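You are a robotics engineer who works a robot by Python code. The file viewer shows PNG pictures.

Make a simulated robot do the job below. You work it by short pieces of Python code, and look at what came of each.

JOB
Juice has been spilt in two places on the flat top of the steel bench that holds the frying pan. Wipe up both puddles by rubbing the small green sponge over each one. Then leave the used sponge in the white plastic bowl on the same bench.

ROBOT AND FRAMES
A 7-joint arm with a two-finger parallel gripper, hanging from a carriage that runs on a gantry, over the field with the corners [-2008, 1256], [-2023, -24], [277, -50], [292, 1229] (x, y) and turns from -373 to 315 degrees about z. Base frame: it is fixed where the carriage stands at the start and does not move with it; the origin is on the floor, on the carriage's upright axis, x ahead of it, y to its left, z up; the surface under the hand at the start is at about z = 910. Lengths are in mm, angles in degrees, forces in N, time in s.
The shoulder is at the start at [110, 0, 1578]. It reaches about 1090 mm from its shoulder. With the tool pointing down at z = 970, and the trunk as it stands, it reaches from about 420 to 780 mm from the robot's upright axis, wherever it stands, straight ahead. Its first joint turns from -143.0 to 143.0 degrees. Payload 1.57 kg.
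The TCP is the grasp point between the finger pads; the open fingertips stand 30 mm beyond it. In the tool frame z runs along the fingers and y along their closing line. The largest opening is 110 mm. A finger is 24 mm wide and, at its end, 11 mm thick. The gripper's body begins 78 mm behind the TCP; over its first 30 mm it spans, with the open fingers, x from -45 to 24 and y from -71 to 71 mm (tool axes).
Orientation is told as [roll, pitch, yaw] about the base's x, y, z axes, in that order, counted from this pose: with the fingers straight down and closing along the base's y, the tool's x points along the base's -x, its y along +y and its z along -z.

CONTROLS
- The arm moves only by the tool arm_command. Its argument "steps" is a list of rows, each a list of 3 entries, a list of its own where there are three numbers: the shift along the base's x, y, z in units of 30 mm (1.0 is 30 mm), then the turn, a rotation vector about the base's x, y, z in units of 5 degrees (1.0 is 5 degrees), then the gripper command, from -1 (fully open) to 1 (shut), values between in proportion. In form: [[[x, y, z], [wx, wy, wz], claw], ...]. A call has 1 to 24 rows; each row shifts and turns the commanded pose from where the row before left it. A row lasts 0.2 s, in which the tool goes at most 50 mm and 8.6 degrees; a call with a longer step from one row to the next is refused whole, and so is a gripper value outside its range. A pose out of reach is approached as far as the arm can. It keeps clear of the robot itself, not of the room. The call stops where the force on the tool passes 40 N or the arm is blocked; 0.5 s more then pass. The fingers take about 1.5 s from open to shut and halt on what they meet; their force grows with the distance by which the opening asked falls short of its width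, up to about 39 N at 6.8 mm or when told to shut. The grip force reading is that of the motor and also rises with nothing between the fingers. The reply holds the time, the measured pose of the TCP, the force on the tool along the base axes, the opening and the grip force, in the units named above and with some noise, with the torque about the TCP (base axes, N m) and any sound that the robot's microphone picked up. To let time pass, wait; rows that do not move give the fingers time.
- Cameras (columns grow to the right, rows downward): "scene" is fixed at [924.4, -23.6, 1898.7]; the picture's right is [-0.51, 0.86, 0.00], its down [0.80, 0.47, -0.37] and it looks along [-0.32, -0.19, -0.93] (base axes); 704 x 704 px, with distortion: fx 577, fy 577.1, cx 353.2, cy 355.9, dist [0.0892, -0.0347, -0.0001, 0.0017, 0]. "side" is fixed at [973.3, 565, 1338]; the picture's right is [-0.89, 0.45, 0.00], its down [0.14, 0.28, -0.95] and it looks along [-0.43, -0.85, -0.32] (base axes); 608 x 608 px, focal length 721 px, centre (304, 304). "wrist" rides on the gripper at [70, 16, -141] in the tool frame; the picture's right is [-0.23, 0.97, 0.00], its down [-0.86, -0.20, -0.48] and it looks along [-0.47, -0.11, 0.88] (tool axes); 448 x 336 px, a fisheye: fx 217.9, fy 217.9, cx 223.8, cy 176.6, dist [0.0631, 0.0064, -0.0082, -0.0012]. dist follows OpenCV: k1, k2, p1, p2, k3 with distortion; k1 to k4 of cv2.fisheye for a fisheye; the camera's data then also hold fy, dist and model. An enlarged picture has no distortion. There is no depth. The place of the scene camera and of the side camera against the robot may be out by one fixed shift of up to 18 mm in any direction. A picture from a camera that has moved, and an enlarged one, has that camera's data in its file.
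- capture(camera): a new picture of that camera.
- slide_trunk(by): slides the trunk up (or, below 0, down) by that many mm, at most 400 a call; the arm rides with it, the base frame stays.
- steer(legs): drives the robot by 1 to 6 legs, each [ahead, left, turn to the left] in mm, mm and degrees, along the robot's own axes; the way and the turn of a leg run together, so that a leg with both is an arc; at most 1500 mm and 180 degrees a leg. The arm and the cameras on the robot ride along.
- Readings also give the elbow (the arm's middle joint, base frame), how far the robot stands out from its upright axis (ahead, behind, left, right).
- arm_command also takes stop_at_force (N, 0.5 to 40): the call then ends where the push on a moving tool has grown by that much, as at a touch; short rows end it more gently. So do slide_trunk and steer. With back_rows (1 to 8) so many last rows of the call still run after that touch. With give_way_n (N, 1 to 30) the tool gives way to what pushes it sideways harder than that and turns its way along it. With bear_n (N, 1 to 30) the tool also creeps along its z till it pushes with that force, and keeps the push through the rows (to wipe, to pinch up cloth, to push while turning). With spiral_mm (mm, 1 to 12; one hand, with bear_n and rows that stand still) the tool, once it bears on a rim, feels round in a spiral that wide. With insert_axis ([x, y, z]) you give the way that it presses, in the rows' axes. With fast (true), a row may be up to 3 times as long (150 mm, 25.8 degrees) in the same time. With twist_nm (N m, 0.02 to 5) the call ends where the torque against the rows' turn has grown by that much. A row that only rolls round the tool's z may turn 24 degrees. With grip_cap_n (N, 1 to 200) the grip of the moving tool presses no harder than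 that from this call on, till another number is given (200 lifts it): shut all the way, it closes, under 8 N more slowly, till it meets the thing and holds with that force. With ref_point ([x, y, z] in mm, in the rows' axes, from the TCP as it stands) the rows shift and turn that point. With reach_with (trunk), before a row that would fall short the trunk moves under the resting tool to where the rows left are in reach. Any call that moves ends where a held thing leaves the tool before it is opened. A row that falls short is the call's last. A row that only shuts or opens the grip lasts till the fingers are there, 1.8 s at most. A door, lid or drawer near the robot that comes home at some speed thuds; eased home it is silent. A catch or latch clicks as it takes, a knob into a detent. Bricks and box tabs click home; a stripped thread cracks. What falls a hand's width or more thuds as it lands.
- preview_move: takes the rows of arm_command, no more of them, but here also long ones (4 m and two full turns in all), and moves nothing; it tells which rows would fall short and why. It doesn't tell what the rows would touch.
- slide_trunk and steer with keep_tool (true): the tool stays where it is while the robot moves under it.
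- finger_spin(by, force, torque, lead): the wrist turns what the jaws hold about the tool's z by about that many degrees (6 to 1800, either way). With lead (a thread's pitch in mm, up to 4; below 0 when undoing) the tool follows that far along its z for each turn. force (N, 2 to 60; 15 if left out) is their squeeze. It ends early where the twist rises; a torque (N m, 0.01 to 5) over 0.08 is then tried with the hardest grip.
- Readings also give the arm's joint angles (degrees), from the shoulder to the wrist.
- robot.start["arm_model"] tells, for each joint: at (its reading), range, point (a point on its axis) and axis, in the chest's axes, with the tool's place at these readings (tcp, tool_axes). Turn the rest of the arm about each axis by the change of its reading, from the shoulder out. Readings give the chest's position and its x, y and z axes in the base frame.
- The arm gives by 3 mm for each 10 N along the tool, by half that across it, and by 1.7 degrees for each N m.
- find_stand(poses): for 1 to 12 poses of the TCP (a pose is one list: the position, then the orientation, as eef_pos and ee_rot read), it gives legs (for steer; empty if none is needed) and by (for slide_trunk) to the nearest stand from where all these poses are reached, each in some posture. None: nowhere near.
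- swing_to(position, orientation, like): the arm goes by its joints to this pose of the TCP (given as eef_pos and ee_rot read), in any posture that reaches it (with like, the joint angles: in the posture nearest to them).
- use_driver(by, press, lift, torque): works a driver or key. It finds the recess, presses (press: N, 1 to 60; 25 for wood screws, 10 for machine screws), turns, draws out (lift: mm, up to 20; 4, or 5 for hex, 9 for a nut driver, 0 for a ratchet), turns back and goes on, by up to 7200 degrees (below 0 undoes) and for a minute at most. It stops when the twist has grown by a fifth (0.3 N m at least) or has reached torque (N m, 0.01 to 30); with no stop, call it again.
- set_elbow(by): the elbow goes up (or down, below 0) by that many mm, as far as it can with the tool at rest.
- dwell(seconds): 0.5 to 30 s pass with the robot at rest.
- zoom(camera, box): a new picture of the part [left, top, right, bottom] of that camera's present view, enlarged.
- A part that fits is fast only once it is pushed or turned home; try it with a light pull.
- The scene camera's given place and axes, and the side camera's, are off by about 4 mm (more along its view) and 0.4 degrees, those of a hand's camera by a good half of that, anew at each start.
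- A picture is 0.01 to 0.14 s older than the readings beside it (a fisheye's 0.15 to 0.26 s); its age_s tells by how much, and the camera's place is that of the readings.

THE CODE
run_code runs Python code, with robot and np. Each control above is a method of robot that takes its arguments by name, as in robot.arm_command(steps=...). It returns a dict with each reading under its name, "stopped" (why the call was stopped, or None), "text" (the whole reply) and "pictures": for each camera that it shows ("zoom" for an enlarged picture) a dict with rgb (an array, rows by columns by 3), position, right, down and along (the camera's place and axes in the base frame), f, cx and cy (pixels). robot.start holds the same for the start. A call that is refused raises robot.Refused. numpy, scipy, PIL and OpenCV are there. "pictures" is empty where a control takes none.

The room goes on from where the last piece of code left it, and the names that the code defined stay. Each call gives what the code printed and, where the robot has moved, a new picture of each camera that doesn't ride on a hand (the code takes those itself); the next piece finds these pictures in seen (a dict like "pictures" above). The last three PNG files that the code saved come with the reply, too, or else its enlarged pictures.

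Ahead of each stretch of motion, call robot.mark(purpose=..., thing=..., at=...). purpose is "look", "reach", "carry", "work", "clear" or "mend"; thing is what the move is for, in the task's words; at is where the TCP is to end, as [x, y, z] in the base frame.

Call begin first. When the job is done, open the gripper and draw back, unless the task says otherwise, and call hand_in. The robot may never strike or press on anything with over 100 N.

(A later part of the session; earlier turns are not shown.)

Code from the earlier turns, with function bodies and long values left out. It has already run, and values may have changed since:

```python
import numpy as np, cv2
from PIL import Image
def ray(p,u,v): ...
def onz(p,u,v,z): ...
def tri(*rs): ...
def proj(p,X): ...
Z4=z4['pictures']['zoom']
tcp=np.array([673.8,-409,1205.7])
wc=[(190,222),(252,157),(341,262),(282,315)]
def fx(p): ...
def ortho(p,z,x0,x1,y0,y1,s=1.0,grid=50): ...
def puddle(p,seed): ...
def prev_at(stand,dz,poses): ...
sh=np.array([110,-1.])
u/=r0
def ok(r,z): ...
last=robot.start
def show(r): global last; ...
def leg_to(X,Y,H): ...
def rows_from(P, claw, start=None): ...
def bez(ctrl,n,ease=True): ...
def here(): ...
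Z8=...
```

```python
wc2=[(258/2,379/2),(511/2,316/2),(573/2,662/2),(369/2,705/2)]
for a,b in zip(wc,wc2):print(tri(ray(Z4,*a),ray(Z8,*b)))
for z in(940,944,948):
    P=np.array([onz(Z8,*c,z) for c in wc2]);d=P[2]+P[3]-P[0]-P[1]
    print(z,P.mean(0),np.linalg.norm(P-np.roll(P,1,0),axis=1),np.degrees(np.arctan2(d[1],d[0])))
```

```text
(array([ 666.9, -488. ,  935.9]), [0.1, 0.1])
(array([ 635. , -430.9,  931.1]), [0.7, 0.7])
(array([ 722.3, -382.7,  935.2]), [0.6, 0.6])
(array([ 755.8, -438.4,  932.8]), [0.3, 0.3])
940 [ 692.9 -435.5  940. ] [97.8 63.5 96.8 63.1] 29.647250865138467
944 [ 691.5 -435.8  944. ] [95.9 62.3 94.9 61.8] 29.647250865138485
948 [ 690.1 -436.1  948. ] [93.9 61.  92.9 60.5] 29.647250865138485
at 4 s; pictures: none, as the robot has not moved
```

```python
robot.mark(purpose='reach',thing='small green sponge',at=[693,-435,950])
show(robot.slide_trunk(by=-44))
rows=rows_from([[693,-434.8,950,29.5]],-0.4)+[[[0,0,0],[0,0,0],1]]
show(robot.arm_command(steps=rows,grip_cap_n=25))
Z9=robot.zoom(camera='side',box=[100,270,220,390])['pictures']['zoom']
Z8=robot.zoom(camera='wrist',box=[120,40,330,220])['pictures']['zoom']
Image.fromarray(Z9['rgb']).save('z1.png');Image.fromarray(Z8['rgb']).resize((896,896)).save('w.png')
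```

```text
{'stopped': None, 'time_s': 5.5, 'eef_pos': [692.4, -432.2, 956.5], 'ee_rot': [-0.4, -0.1, 29.2], 'force': [-0.3, 0.4, -0.1], 'moment': [-0.06, 0.08, 0.0], 'width': 96.1, 'grasp_force': 0.1, 'joint angles': [42.4, 34.7, -5.2, -12.6, 3.0, -17.8, -65.1], 'robot x, y, heading': [82.8, -42.8, -1.7], 'chest position': [81.3, -40.5, 1444.8]}
{'stopped': None, 'time_s': 8.8, 'eef_pos': [694.8, -434.4, 949.5], 'ee_rot': [-0.2, 0.0, 29.6], 'force': [-0.3, -0.5, 2.1], 'moment': [0.01, 0.03, 0.0], 'width': 30.7, 'grasp_force': 15.1, 'joint angles': [43.2, 33.9, -5.5, -11.6, 2.6, -18.3, -65.1], 'robot x, y, heading': [82.8, -42.8, -1.7], 'chest position': [82.2, -40.3, 1446.8]}
["joints allow a turn about the tool's z of: [250.0, -110.0]"]
at 9 s; pictures: scene, side, z1.png, w.png
```

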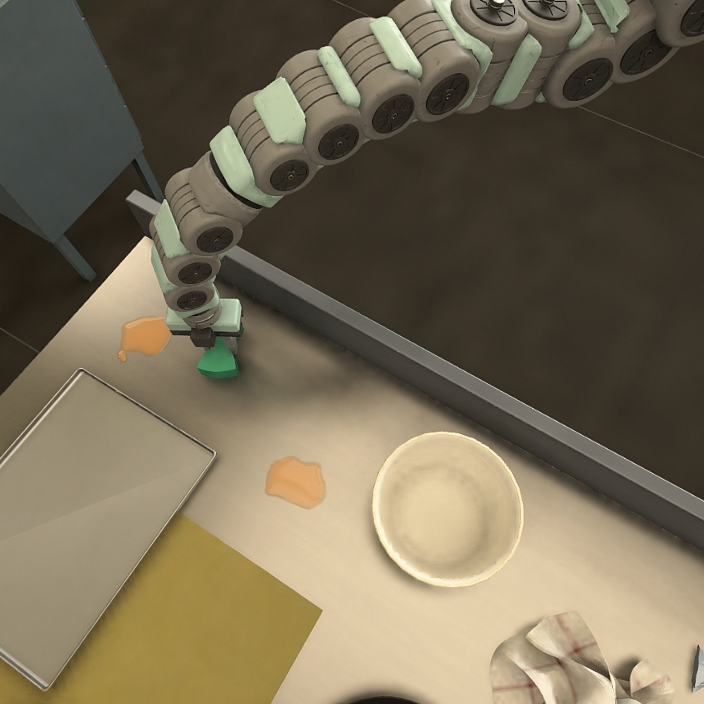

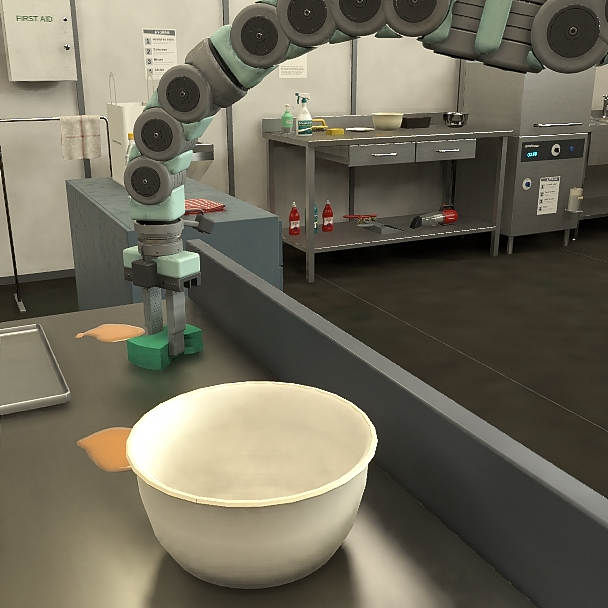

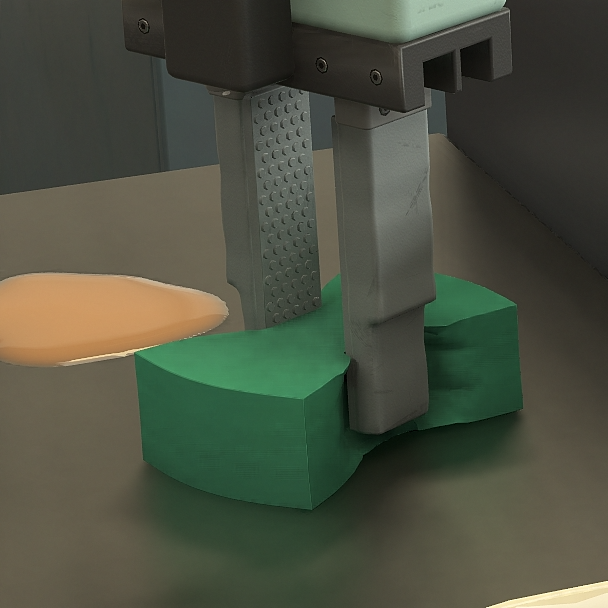

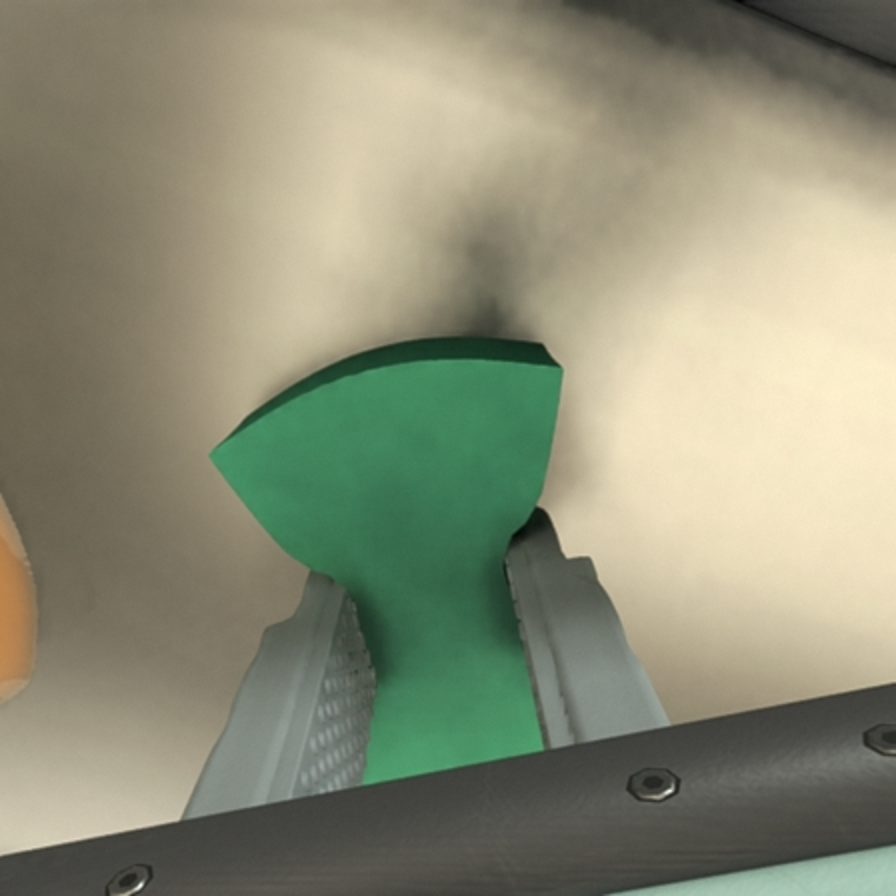

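```python
ra=robot.zoom(camera='scene',box=[90,280,210,400]);ZA=ra['pictures']['zoom']
print(ra['text'])
ZA2=robot.zoom(camera='side',box=[55,280,165,390])['pictures']['zoom']
ZB=robot.zoom(camera='scene',box=[235,420,355,540])['pictures']['zoom']
Image.fromarray(ortho(fx(ZA),908,660,860,-700,-480,s=4,grid=20)).save('z1.png')
Image.fromarray(ZA2['rgb']).save('z2.png')
Image.fromarray(ortho(fx(ZB),908,730,930,-300,-80,s=4,grid=20)).save('w.png')
```

```text
5.90 times; it has an f, cx and cy of its own
at 9 s; pictures: z1.png, z2.png, w.png
```

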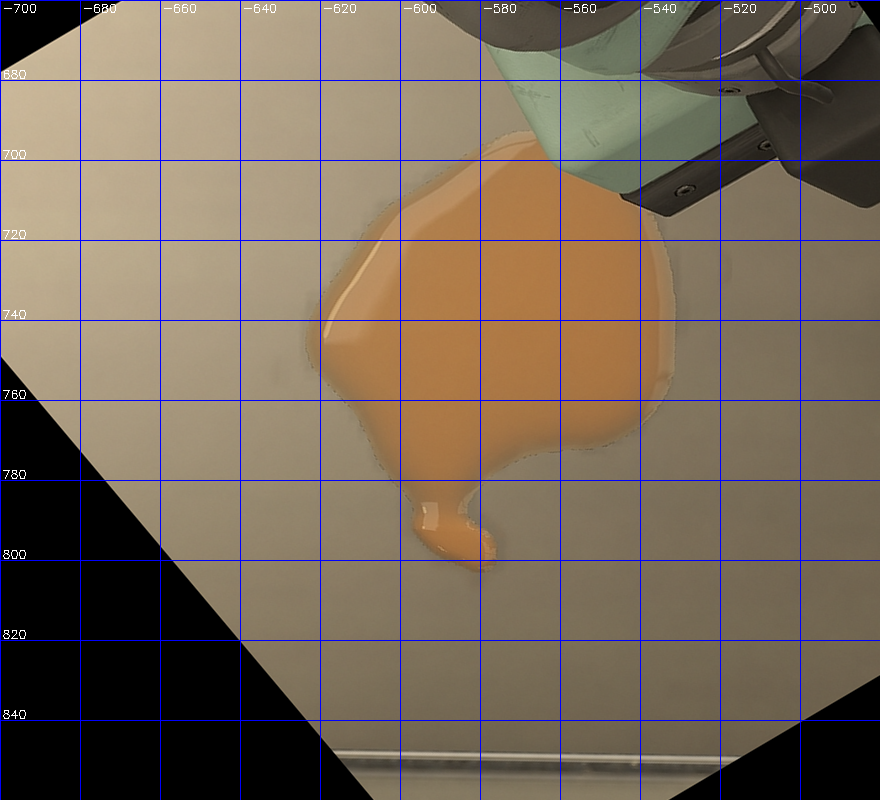

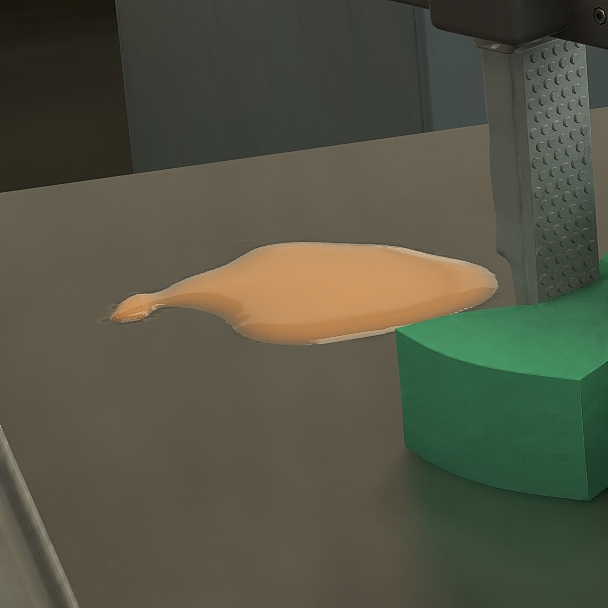

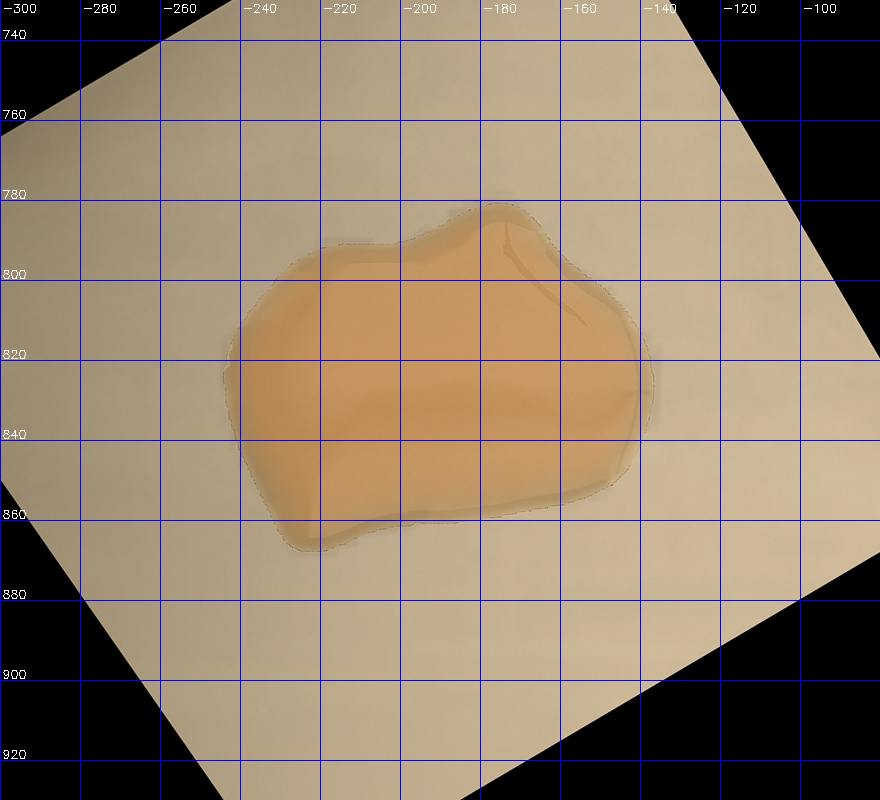

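```python
CL=0.16
robot.mark(purpose='carry',thing='small green sponge',at=[738,-622,960])
h=here()
show(robot.arm_command(steps=rows_from([h+[0,0,d,0] for d in(3,12,25,33)],CL)))
if not last['stopped']:
    show(robot.steer(legs=[leg_to(270,-43,-20.2)]))
Z9=robot.zoom(camera='side',box=[55,250,175,370])['pictures']['zoom']
Z8=robot.zoom(camera='wrist',box=[120,40,330,220])['pictures']['zoom']
Image.fromarray(Z9['rgb']).save('z1.png');Image.fromarray(Z8['rgb']).resize((896,896)).save('w.png')
```

```text
{'stopped': None, 'time_s': 10.2, 'eef_pos': [693.5, -434.3, 982.1], 'ee_rot': [0.0, -0.2, 29.5], 'force': [-1.4, 0.1, -0.4], 'moment': [0.01, 0.04, -0.01], 'width': 46.3, 'grasp_force': 7.5, 'joint angles': [42.8, 35.7, -5.4, -13.0, 4.0, -18.3, -66.0], 'robot x, y, heading': [82.8, -42.8, -1.7], 'chest position': [82.1, -40.2, 1446.8]}
["joints allow a turn about the tool's z of: [250.0, -110.0]"]
{'stopped': None, 'time_s': 11.9, 'eef_pos': [726.9, -609.1, 982.2], 'ee_rot': [-0.1, -0.2, 11.2], 'force': [-0.9, 0.5, 0.1], 'moment': [-0.06, 0.01, 0.02], 'width': 46.3, 'grasp_force': 7.3, 'joint angles': [42.8, 35.7, -5.4, -13.0, 4.0, -18.3, -66.1], 'robot x, y, heading': [268.9, -44.0, -19.9], 'chest position': [268.7, -42.7, 1446.2]}
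at 12 s; pictures: scene, side, z1.png, w.png
```

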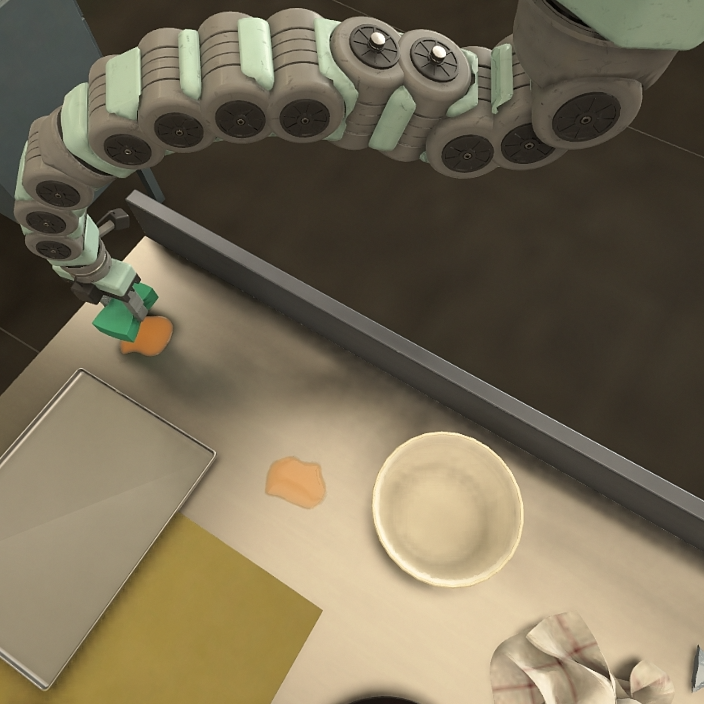

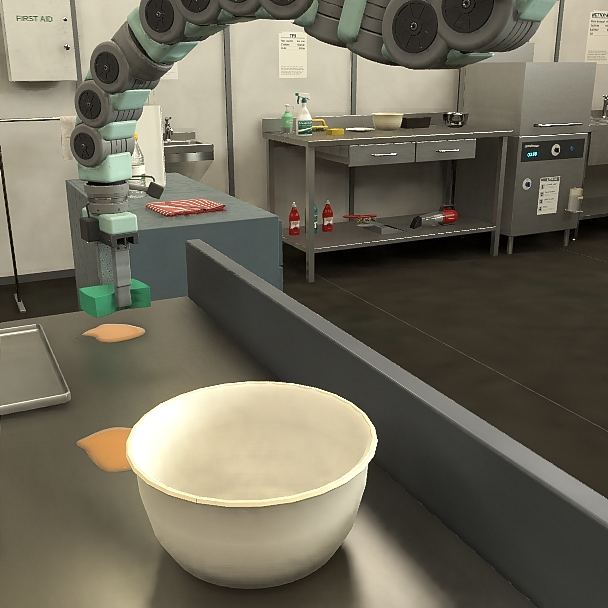

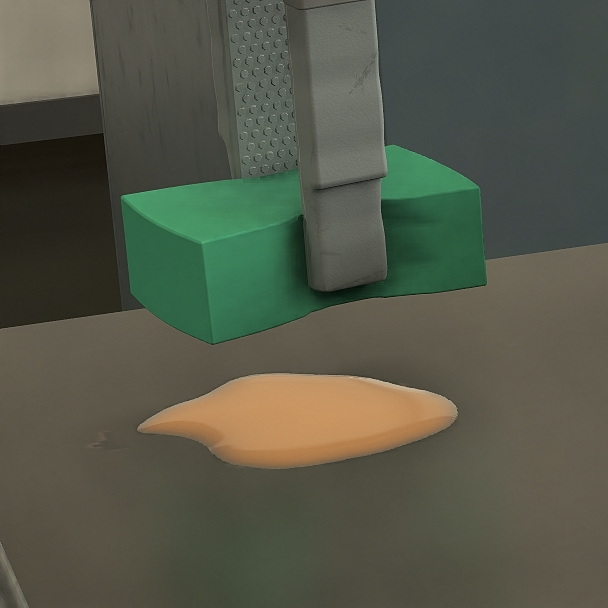

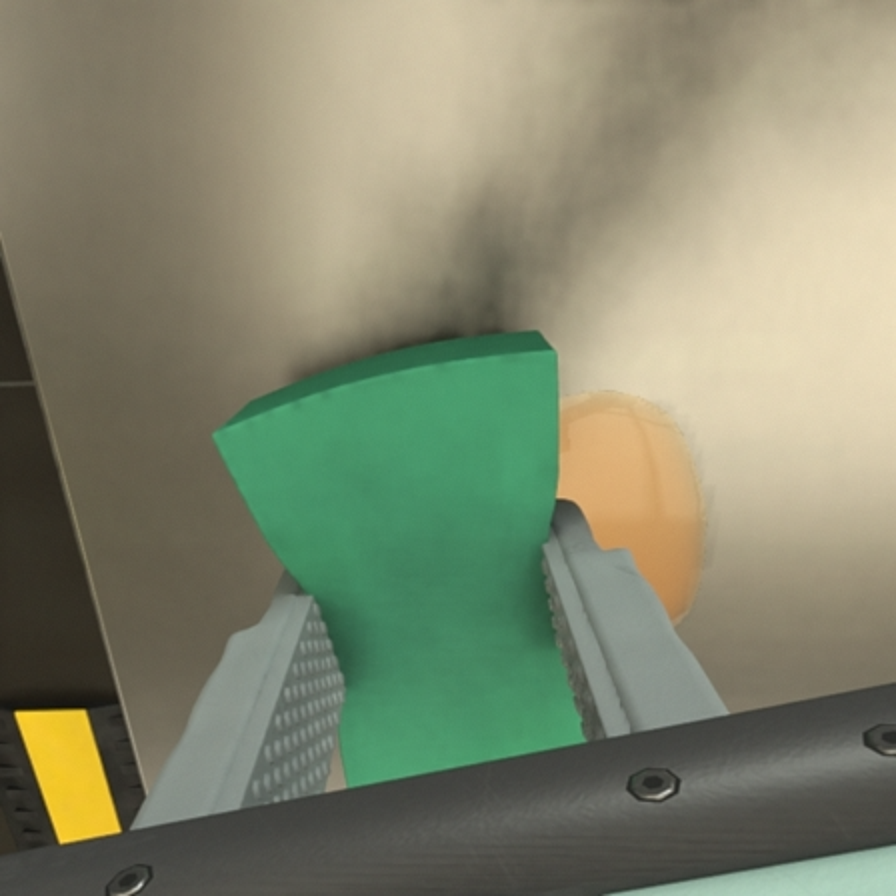

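```python
robot.mark(purpose='work',thing='first juice puddle',at=[736,-530,948])
h=here()
P0=bez([h,[742,-622,972,1],[744,-622,950,0]],4)
P1=bez([[744,-622,950,0],[746,-590,950,0],[736,-530,950,0]],15)
t=robot.preview_move(steps=rows_from(np.r_[P0,P1-[0,0,5,0]],CL))['text'];print(t)
def lookA():
    global ZA,Z9,Z8
    ZA=robot.zoom(camera='scene',box=[85,270,215,400])['pictures']['zoom']
    Z9=robot.zoom(camera='side',box=[55,270,185,400])['pictures']['zoom']
    Z8=robot.zoom(camera='wrist',box=[100,30,350,230])['pictures']['zoom']
    Image.fromarray(ortho(fx(ZA),908,660,860,-700,-480,s=4,grid=50)).save('z2.png')
    Image.fromarray(Z9['rgb']).save('z1.png');Image.fromarray(Z8['rgb']).resize((896,896)).save('w.png')
if 'every row' in t:
    show(robot.arm_command(steps=rows_from(P0,CL)))
    if not last['stopped']:
        show(robot.arm_command(steps=rows_from(P1,CL,start=P0[-1]),bear_n=4))
    lookA()
```

```text
every row is in reach
{'stopped': None, 'time_s': 13.1, 'eef_pos': [745.3, -620.6, 949.8], 'ee_rot': [0.1, 0.1, 0.1], 'force': [0.3, -0.4, 0.5], 'moment': [0.0, -0.02, -0.01], 'width': 46.3, 'grasp_force': 7.7, 'joint angles': [40.6, 31.9, -3.7, -7.9, 0.9, -21.3, -53.7], 'robot x, y, heading': [269.7, -39.2, -20.2], 'chest position': [269.9, -42.1, 1445.9]}
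["joints allow a turn about the tool's z of: [230.0, -120.0]"]
{'stopped': None, 'time_s': 16.4, 'eef_pos': [736.4, -529.6, 945.4], 'ee_rot': [-0.5, -0.2, 0.2], 'force': [1.8, -1.1, 3.8], 'moment': [0.0, -0.01, 0.0], 'width': 46.3, 'grasp_force': 7.2, 'joint angles': [52.7, 37.5, -20.2, -17.0, 21.7, -13.7, -51.1], 'robot x, y, heading': [269.7, -39.2, -20.2], 'chest position': [270.0, -42.3, 1445.9]}
["joints allow a turn about the tool's z of: [220.0, -140.0]"]
at 16 s; pictures: scene, side, z2.png, z1.png, w.png
```

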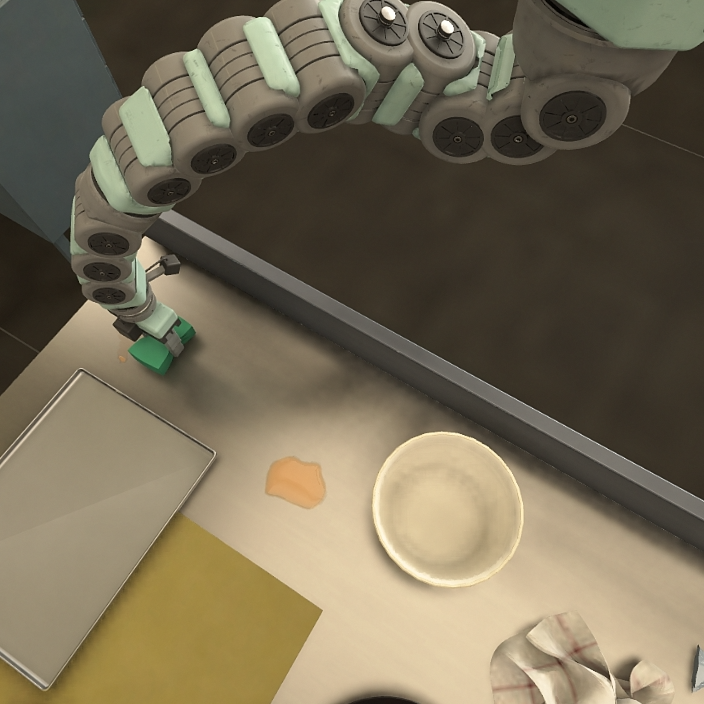

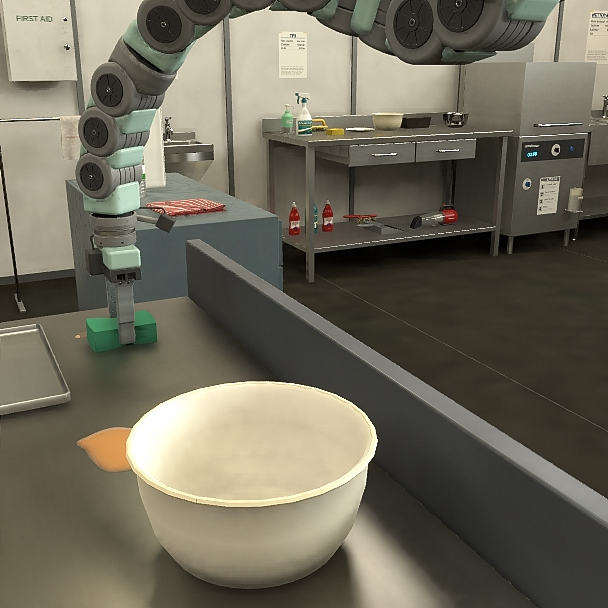

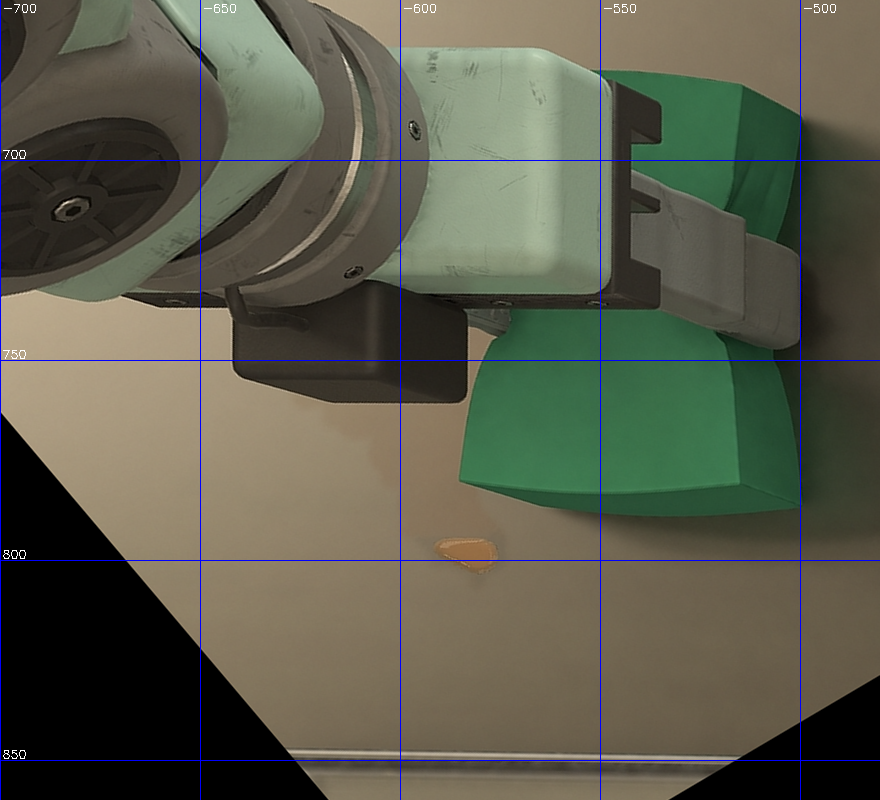

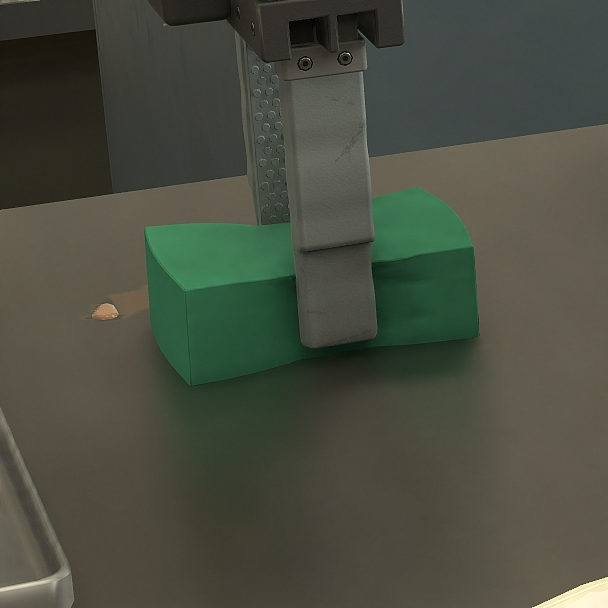

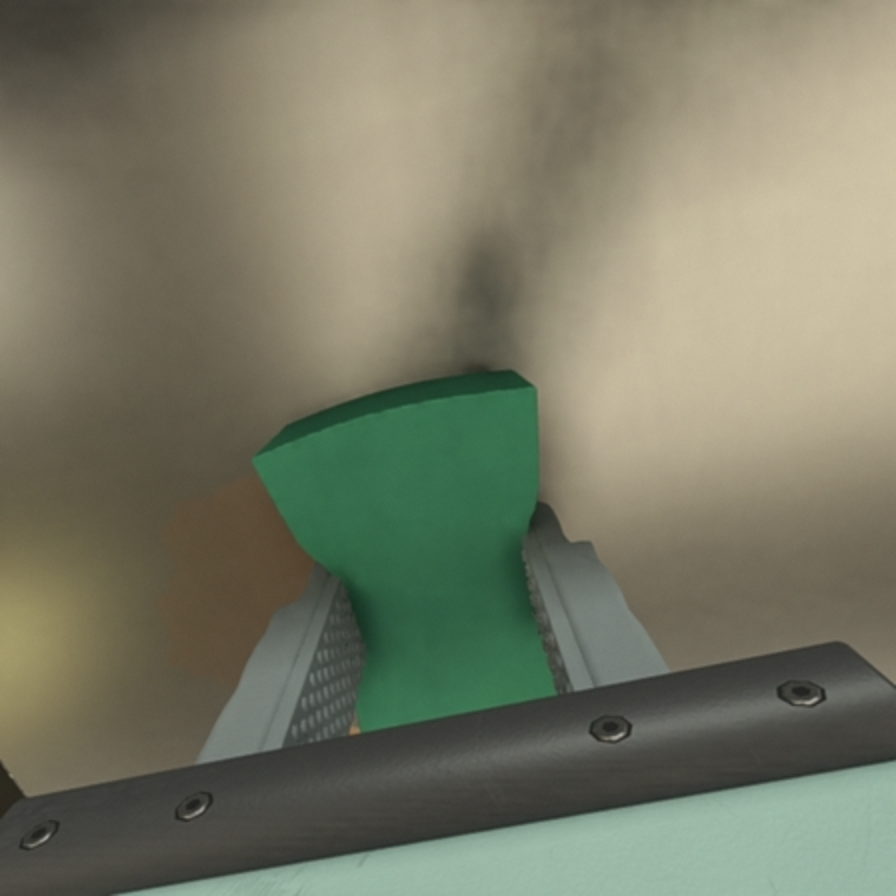

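```python
robot.mark(purpose='work',thing='first juice puddle',at=[740,-531,945])
h=here()
a=np.radians(-15+30*np.arange(1,25))
P=np.c_[748+22*np.sin(a),-577+48*np.cos(a),np.full(24,h[2]),np.zeros(24)]
rows=rows_from(P,CL)
t=robot.preview_move(steps=rows)['text'];print(t)
if 'every row' in t:
    show(robot.arm_command(steps=rows,bear_n=4))
    lookA()
```

```text
every row is in reach
{'stopped': None, 'time_s': 21.7, 'eef_pos': [742.4, -531.4, 945.4], 'ee_rot': [-0.4, -0.1, -0.2], 'force': [-1.9, -1.4, 3.3], 'moment': [-0.04, 0.03, -0.05], 'width': 46.3, 'grasp_force': 7.7, 'joint angles': [50.4, 37.3, -18.3, -17.0, 19.2, -13.7, -50.2], 'robot x, y, heading': [269.6, -39.2, -20.2], 'chest position': [269.8, -42.3, 1445.9]}
["joints allow a turn about the tool's z of: [220.0, -140.0]"]
at 22 s; pictures: scene, side, z2.png, z1.png, w.png
```

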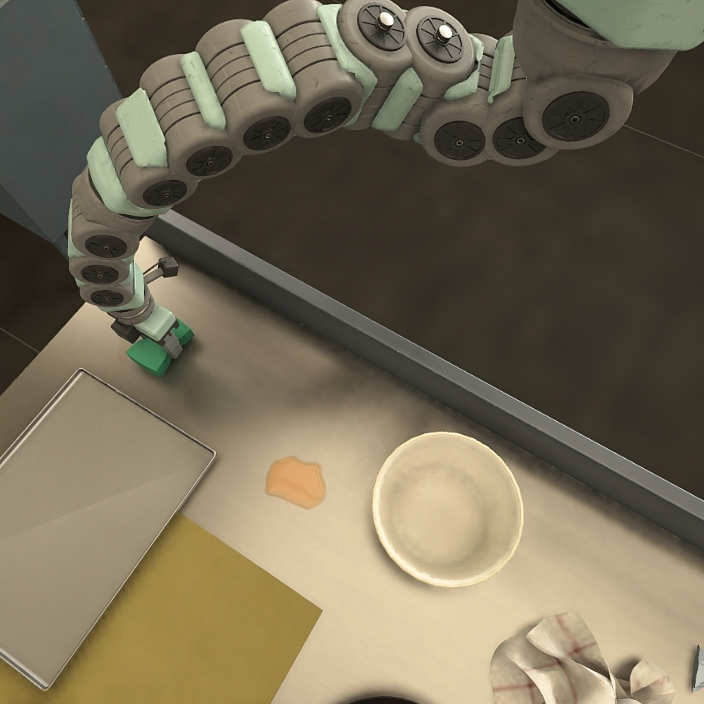

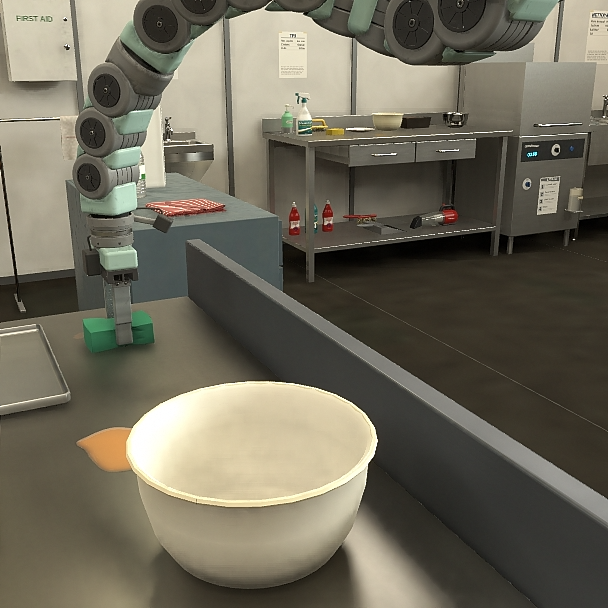

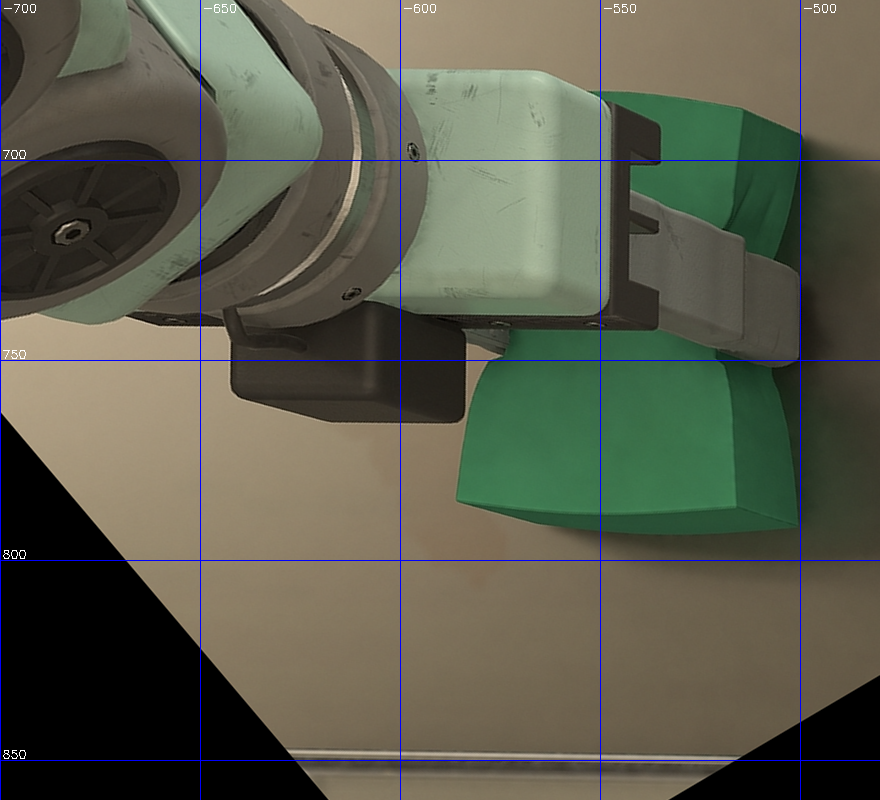

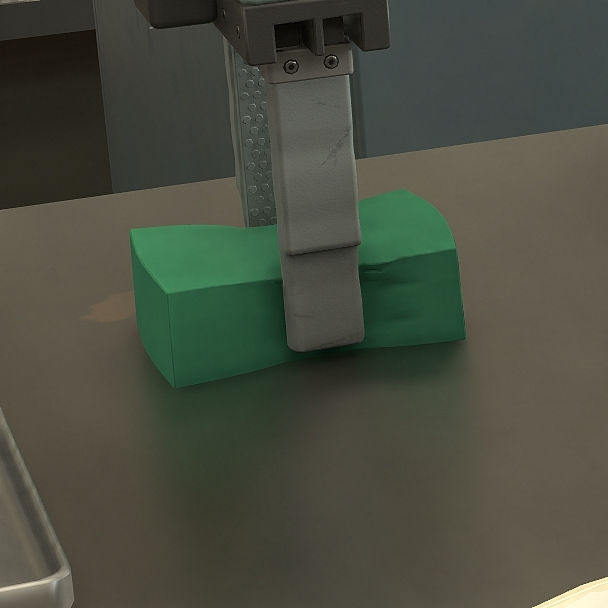

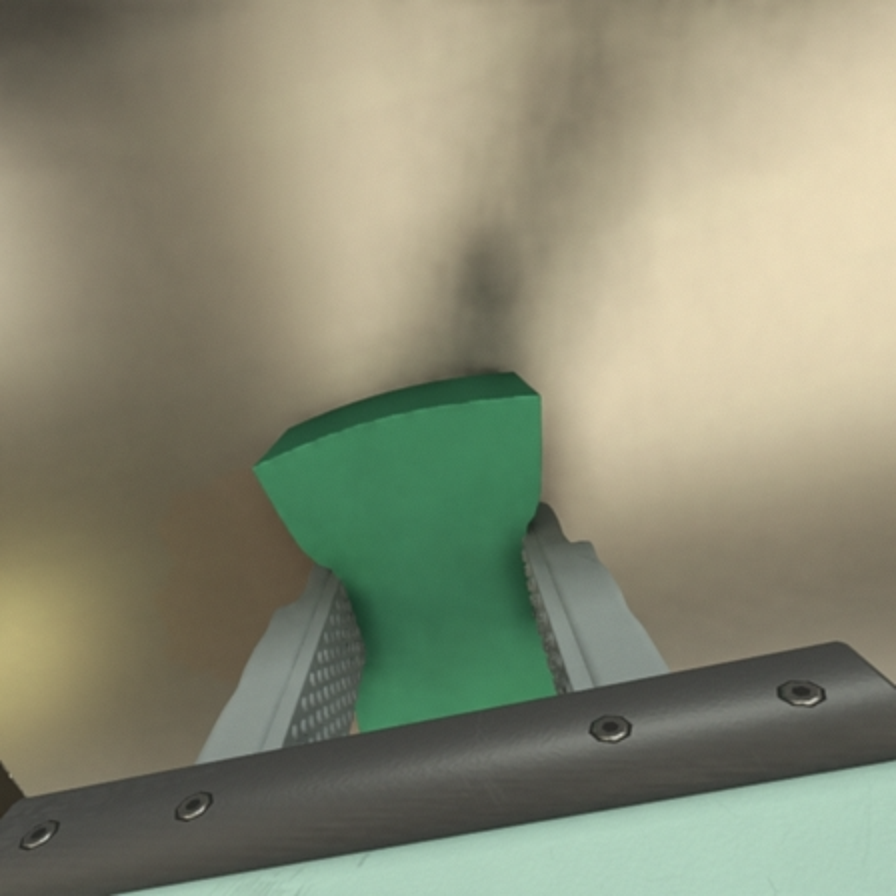

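```python
hist=[(ZA,Z9,Z8)]
def tint(rgb,lo=1.05,hi=1.3,s=2):
    f=cv2.GaussianBlur(rgb.astype(np.float32),(0,0),s)+1
    r=f[...,0]/f[...,1]
    return cv2.applyColorMap(np.uint8(np.clip((r-lo)/(hi-lo),0,1)*255),cv2.COLORMAP_TURBO)[...,::-1]
robot.mark(purpose='work',thing='first juice puddle',at=[740,-531,944])
h=here()
a=np.radians(-20+45*np.arange(1,25))
P=np.c_[750+27*np.sin(a),-577+48*np.cos(a),np.full(24,h[2]),np.zeros(24)]
rows=rows_from(P,CL)
t=robot.preview_move(steps=rows)['text'];print(t)
def cmp():
    hist.append((ZA,Z9,Z8))
    R=lambda x:cv2.resize(np.ascontiguousarray(x),(448,448))
    Image.fromarray(np.vstack([np.hstack([R(tint(p['rgb'])) for p in H]) for H in hist[-2:]])).save('z2.png')
if 'every row' in t:
    show(robot.arm_command(steps=rows,bear_n=5.5))
    lookA();cmp()
```

```text
every row is in reach
{'stopped': None, 'time_s': 27.0, 'eef_pos': [738.1, -532.6, 944.9], 'ee_rot': [-0.9, -0.2, -0.1], 'force': [-0.4, -2.2, 4.9], 'moment': [-0.05, 0.03, -0.01], 'width': 46.3, 'grasp_force': 6.8, 'joint angles': [50.4, 37.3, -18.2, -17.2, 19.5, -13.3, -50.9], 'robot x, y, heading': [269.6, -39.2, -20.2], 'chest position': [269.9, -42.5, 1445.9]}
["joints allow a turn about the tool's z of: [220.0, -140.0]"]
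at 27 s; pictures: scene, side, z1.png, w.png, z2.png
```

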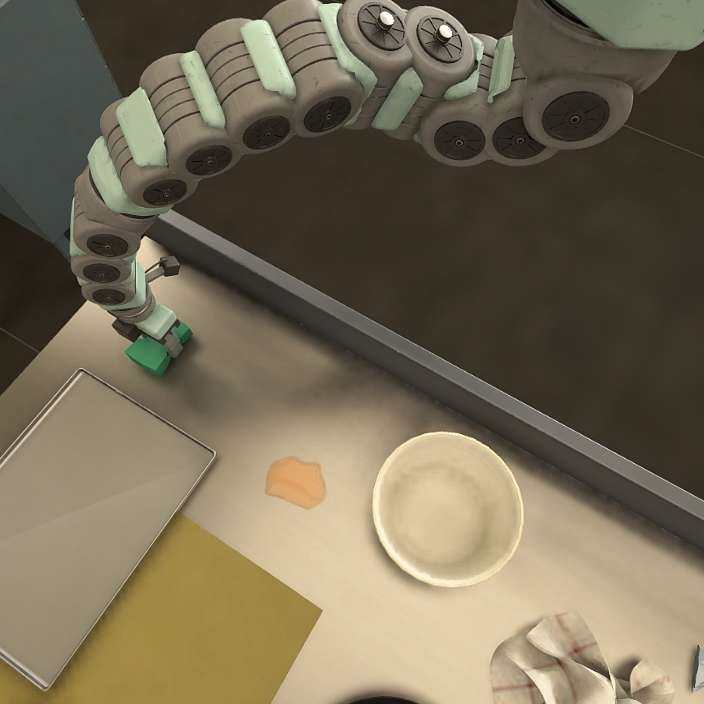

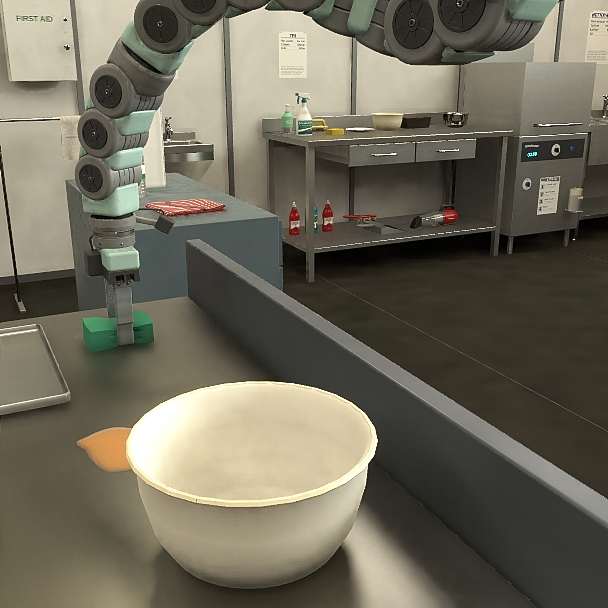

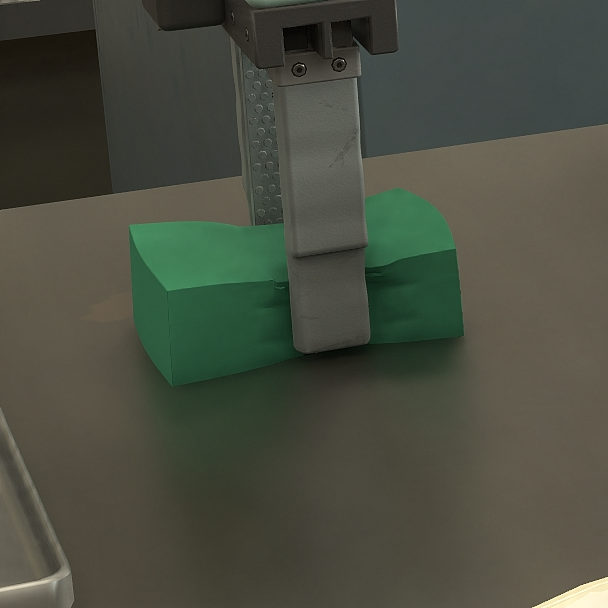

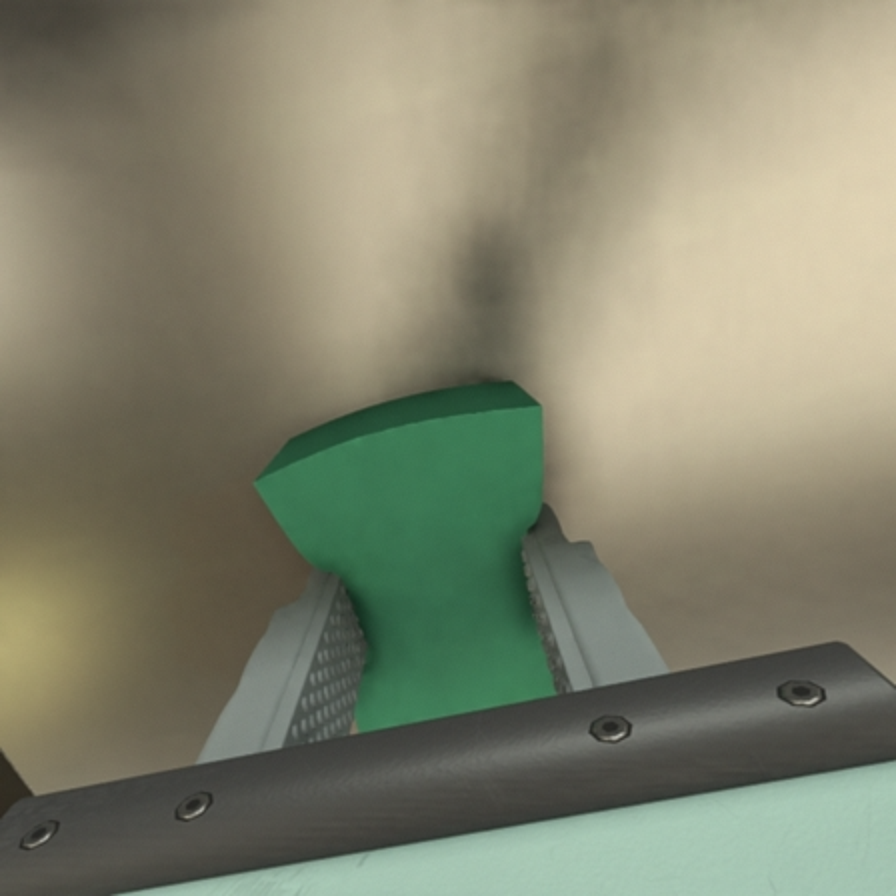

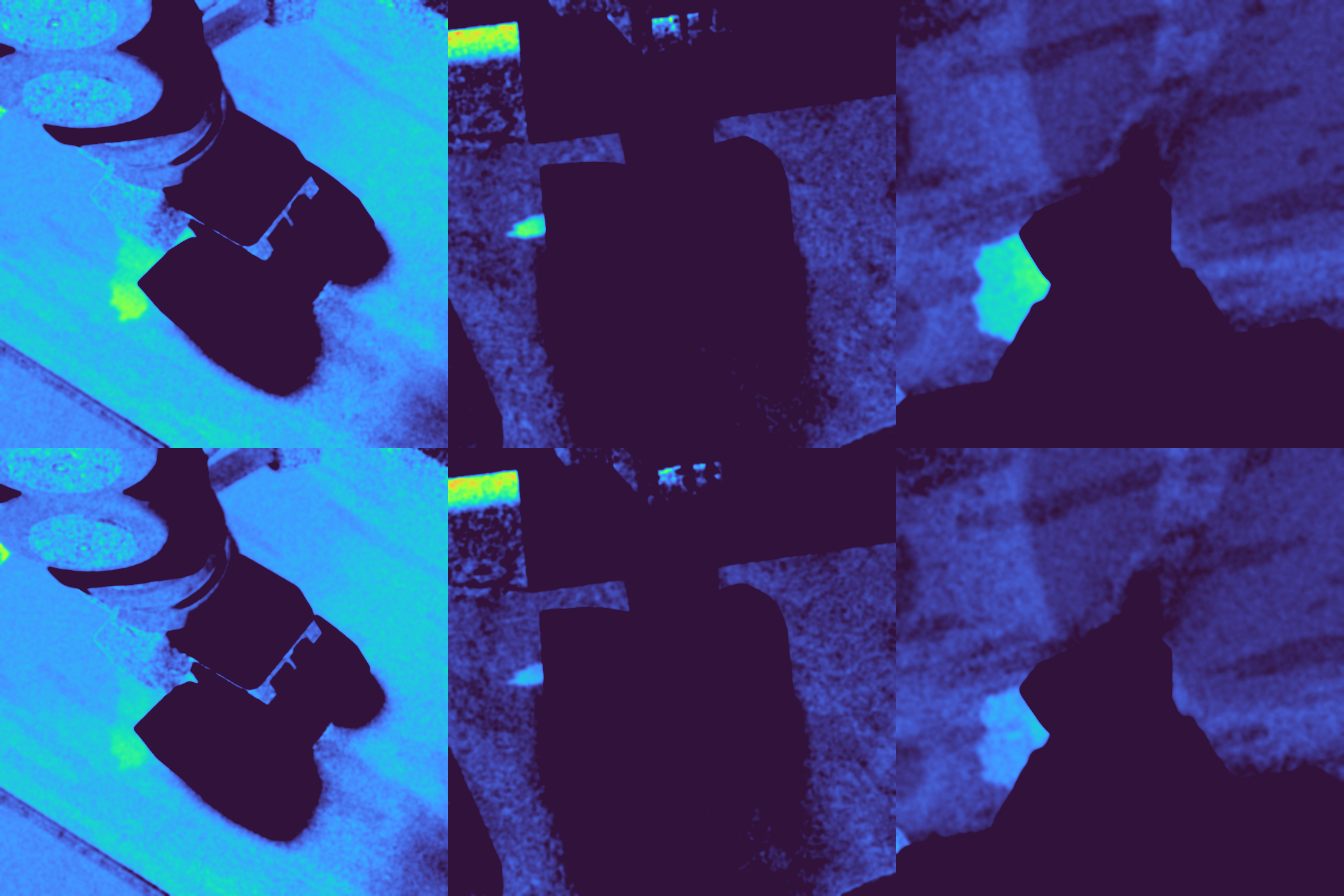

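```python
robot.mark(purpose='carry',thing='small green sponge',at=[821,-244,950])
show(robot.slide_trunk(by=48))
lookA();cmp()
```

```text
{'stopped': None, 'time_s': 28.2, 'eef_pos': [741.2, -531.1, 989.8], 'ee_rot': [-0.1, -0.2, 0.0], 'force': [-0.1, 0.2, -1.1], 'moment': [0.01, 0.01, 0.0], 'width': 46.3, 'grasp_force': 6.6, 'joint angles': [51.3, 37.1, -18.7, -16.7, 19.4, -13.8, -50.5], 'robot x, y, heading': [269.7, -39.2, -20.2], 'chest position': [269.9, -41.8, 1493.7]}
at 28 s; pictures: scene, side, z1.png, w.png, z2.png
```

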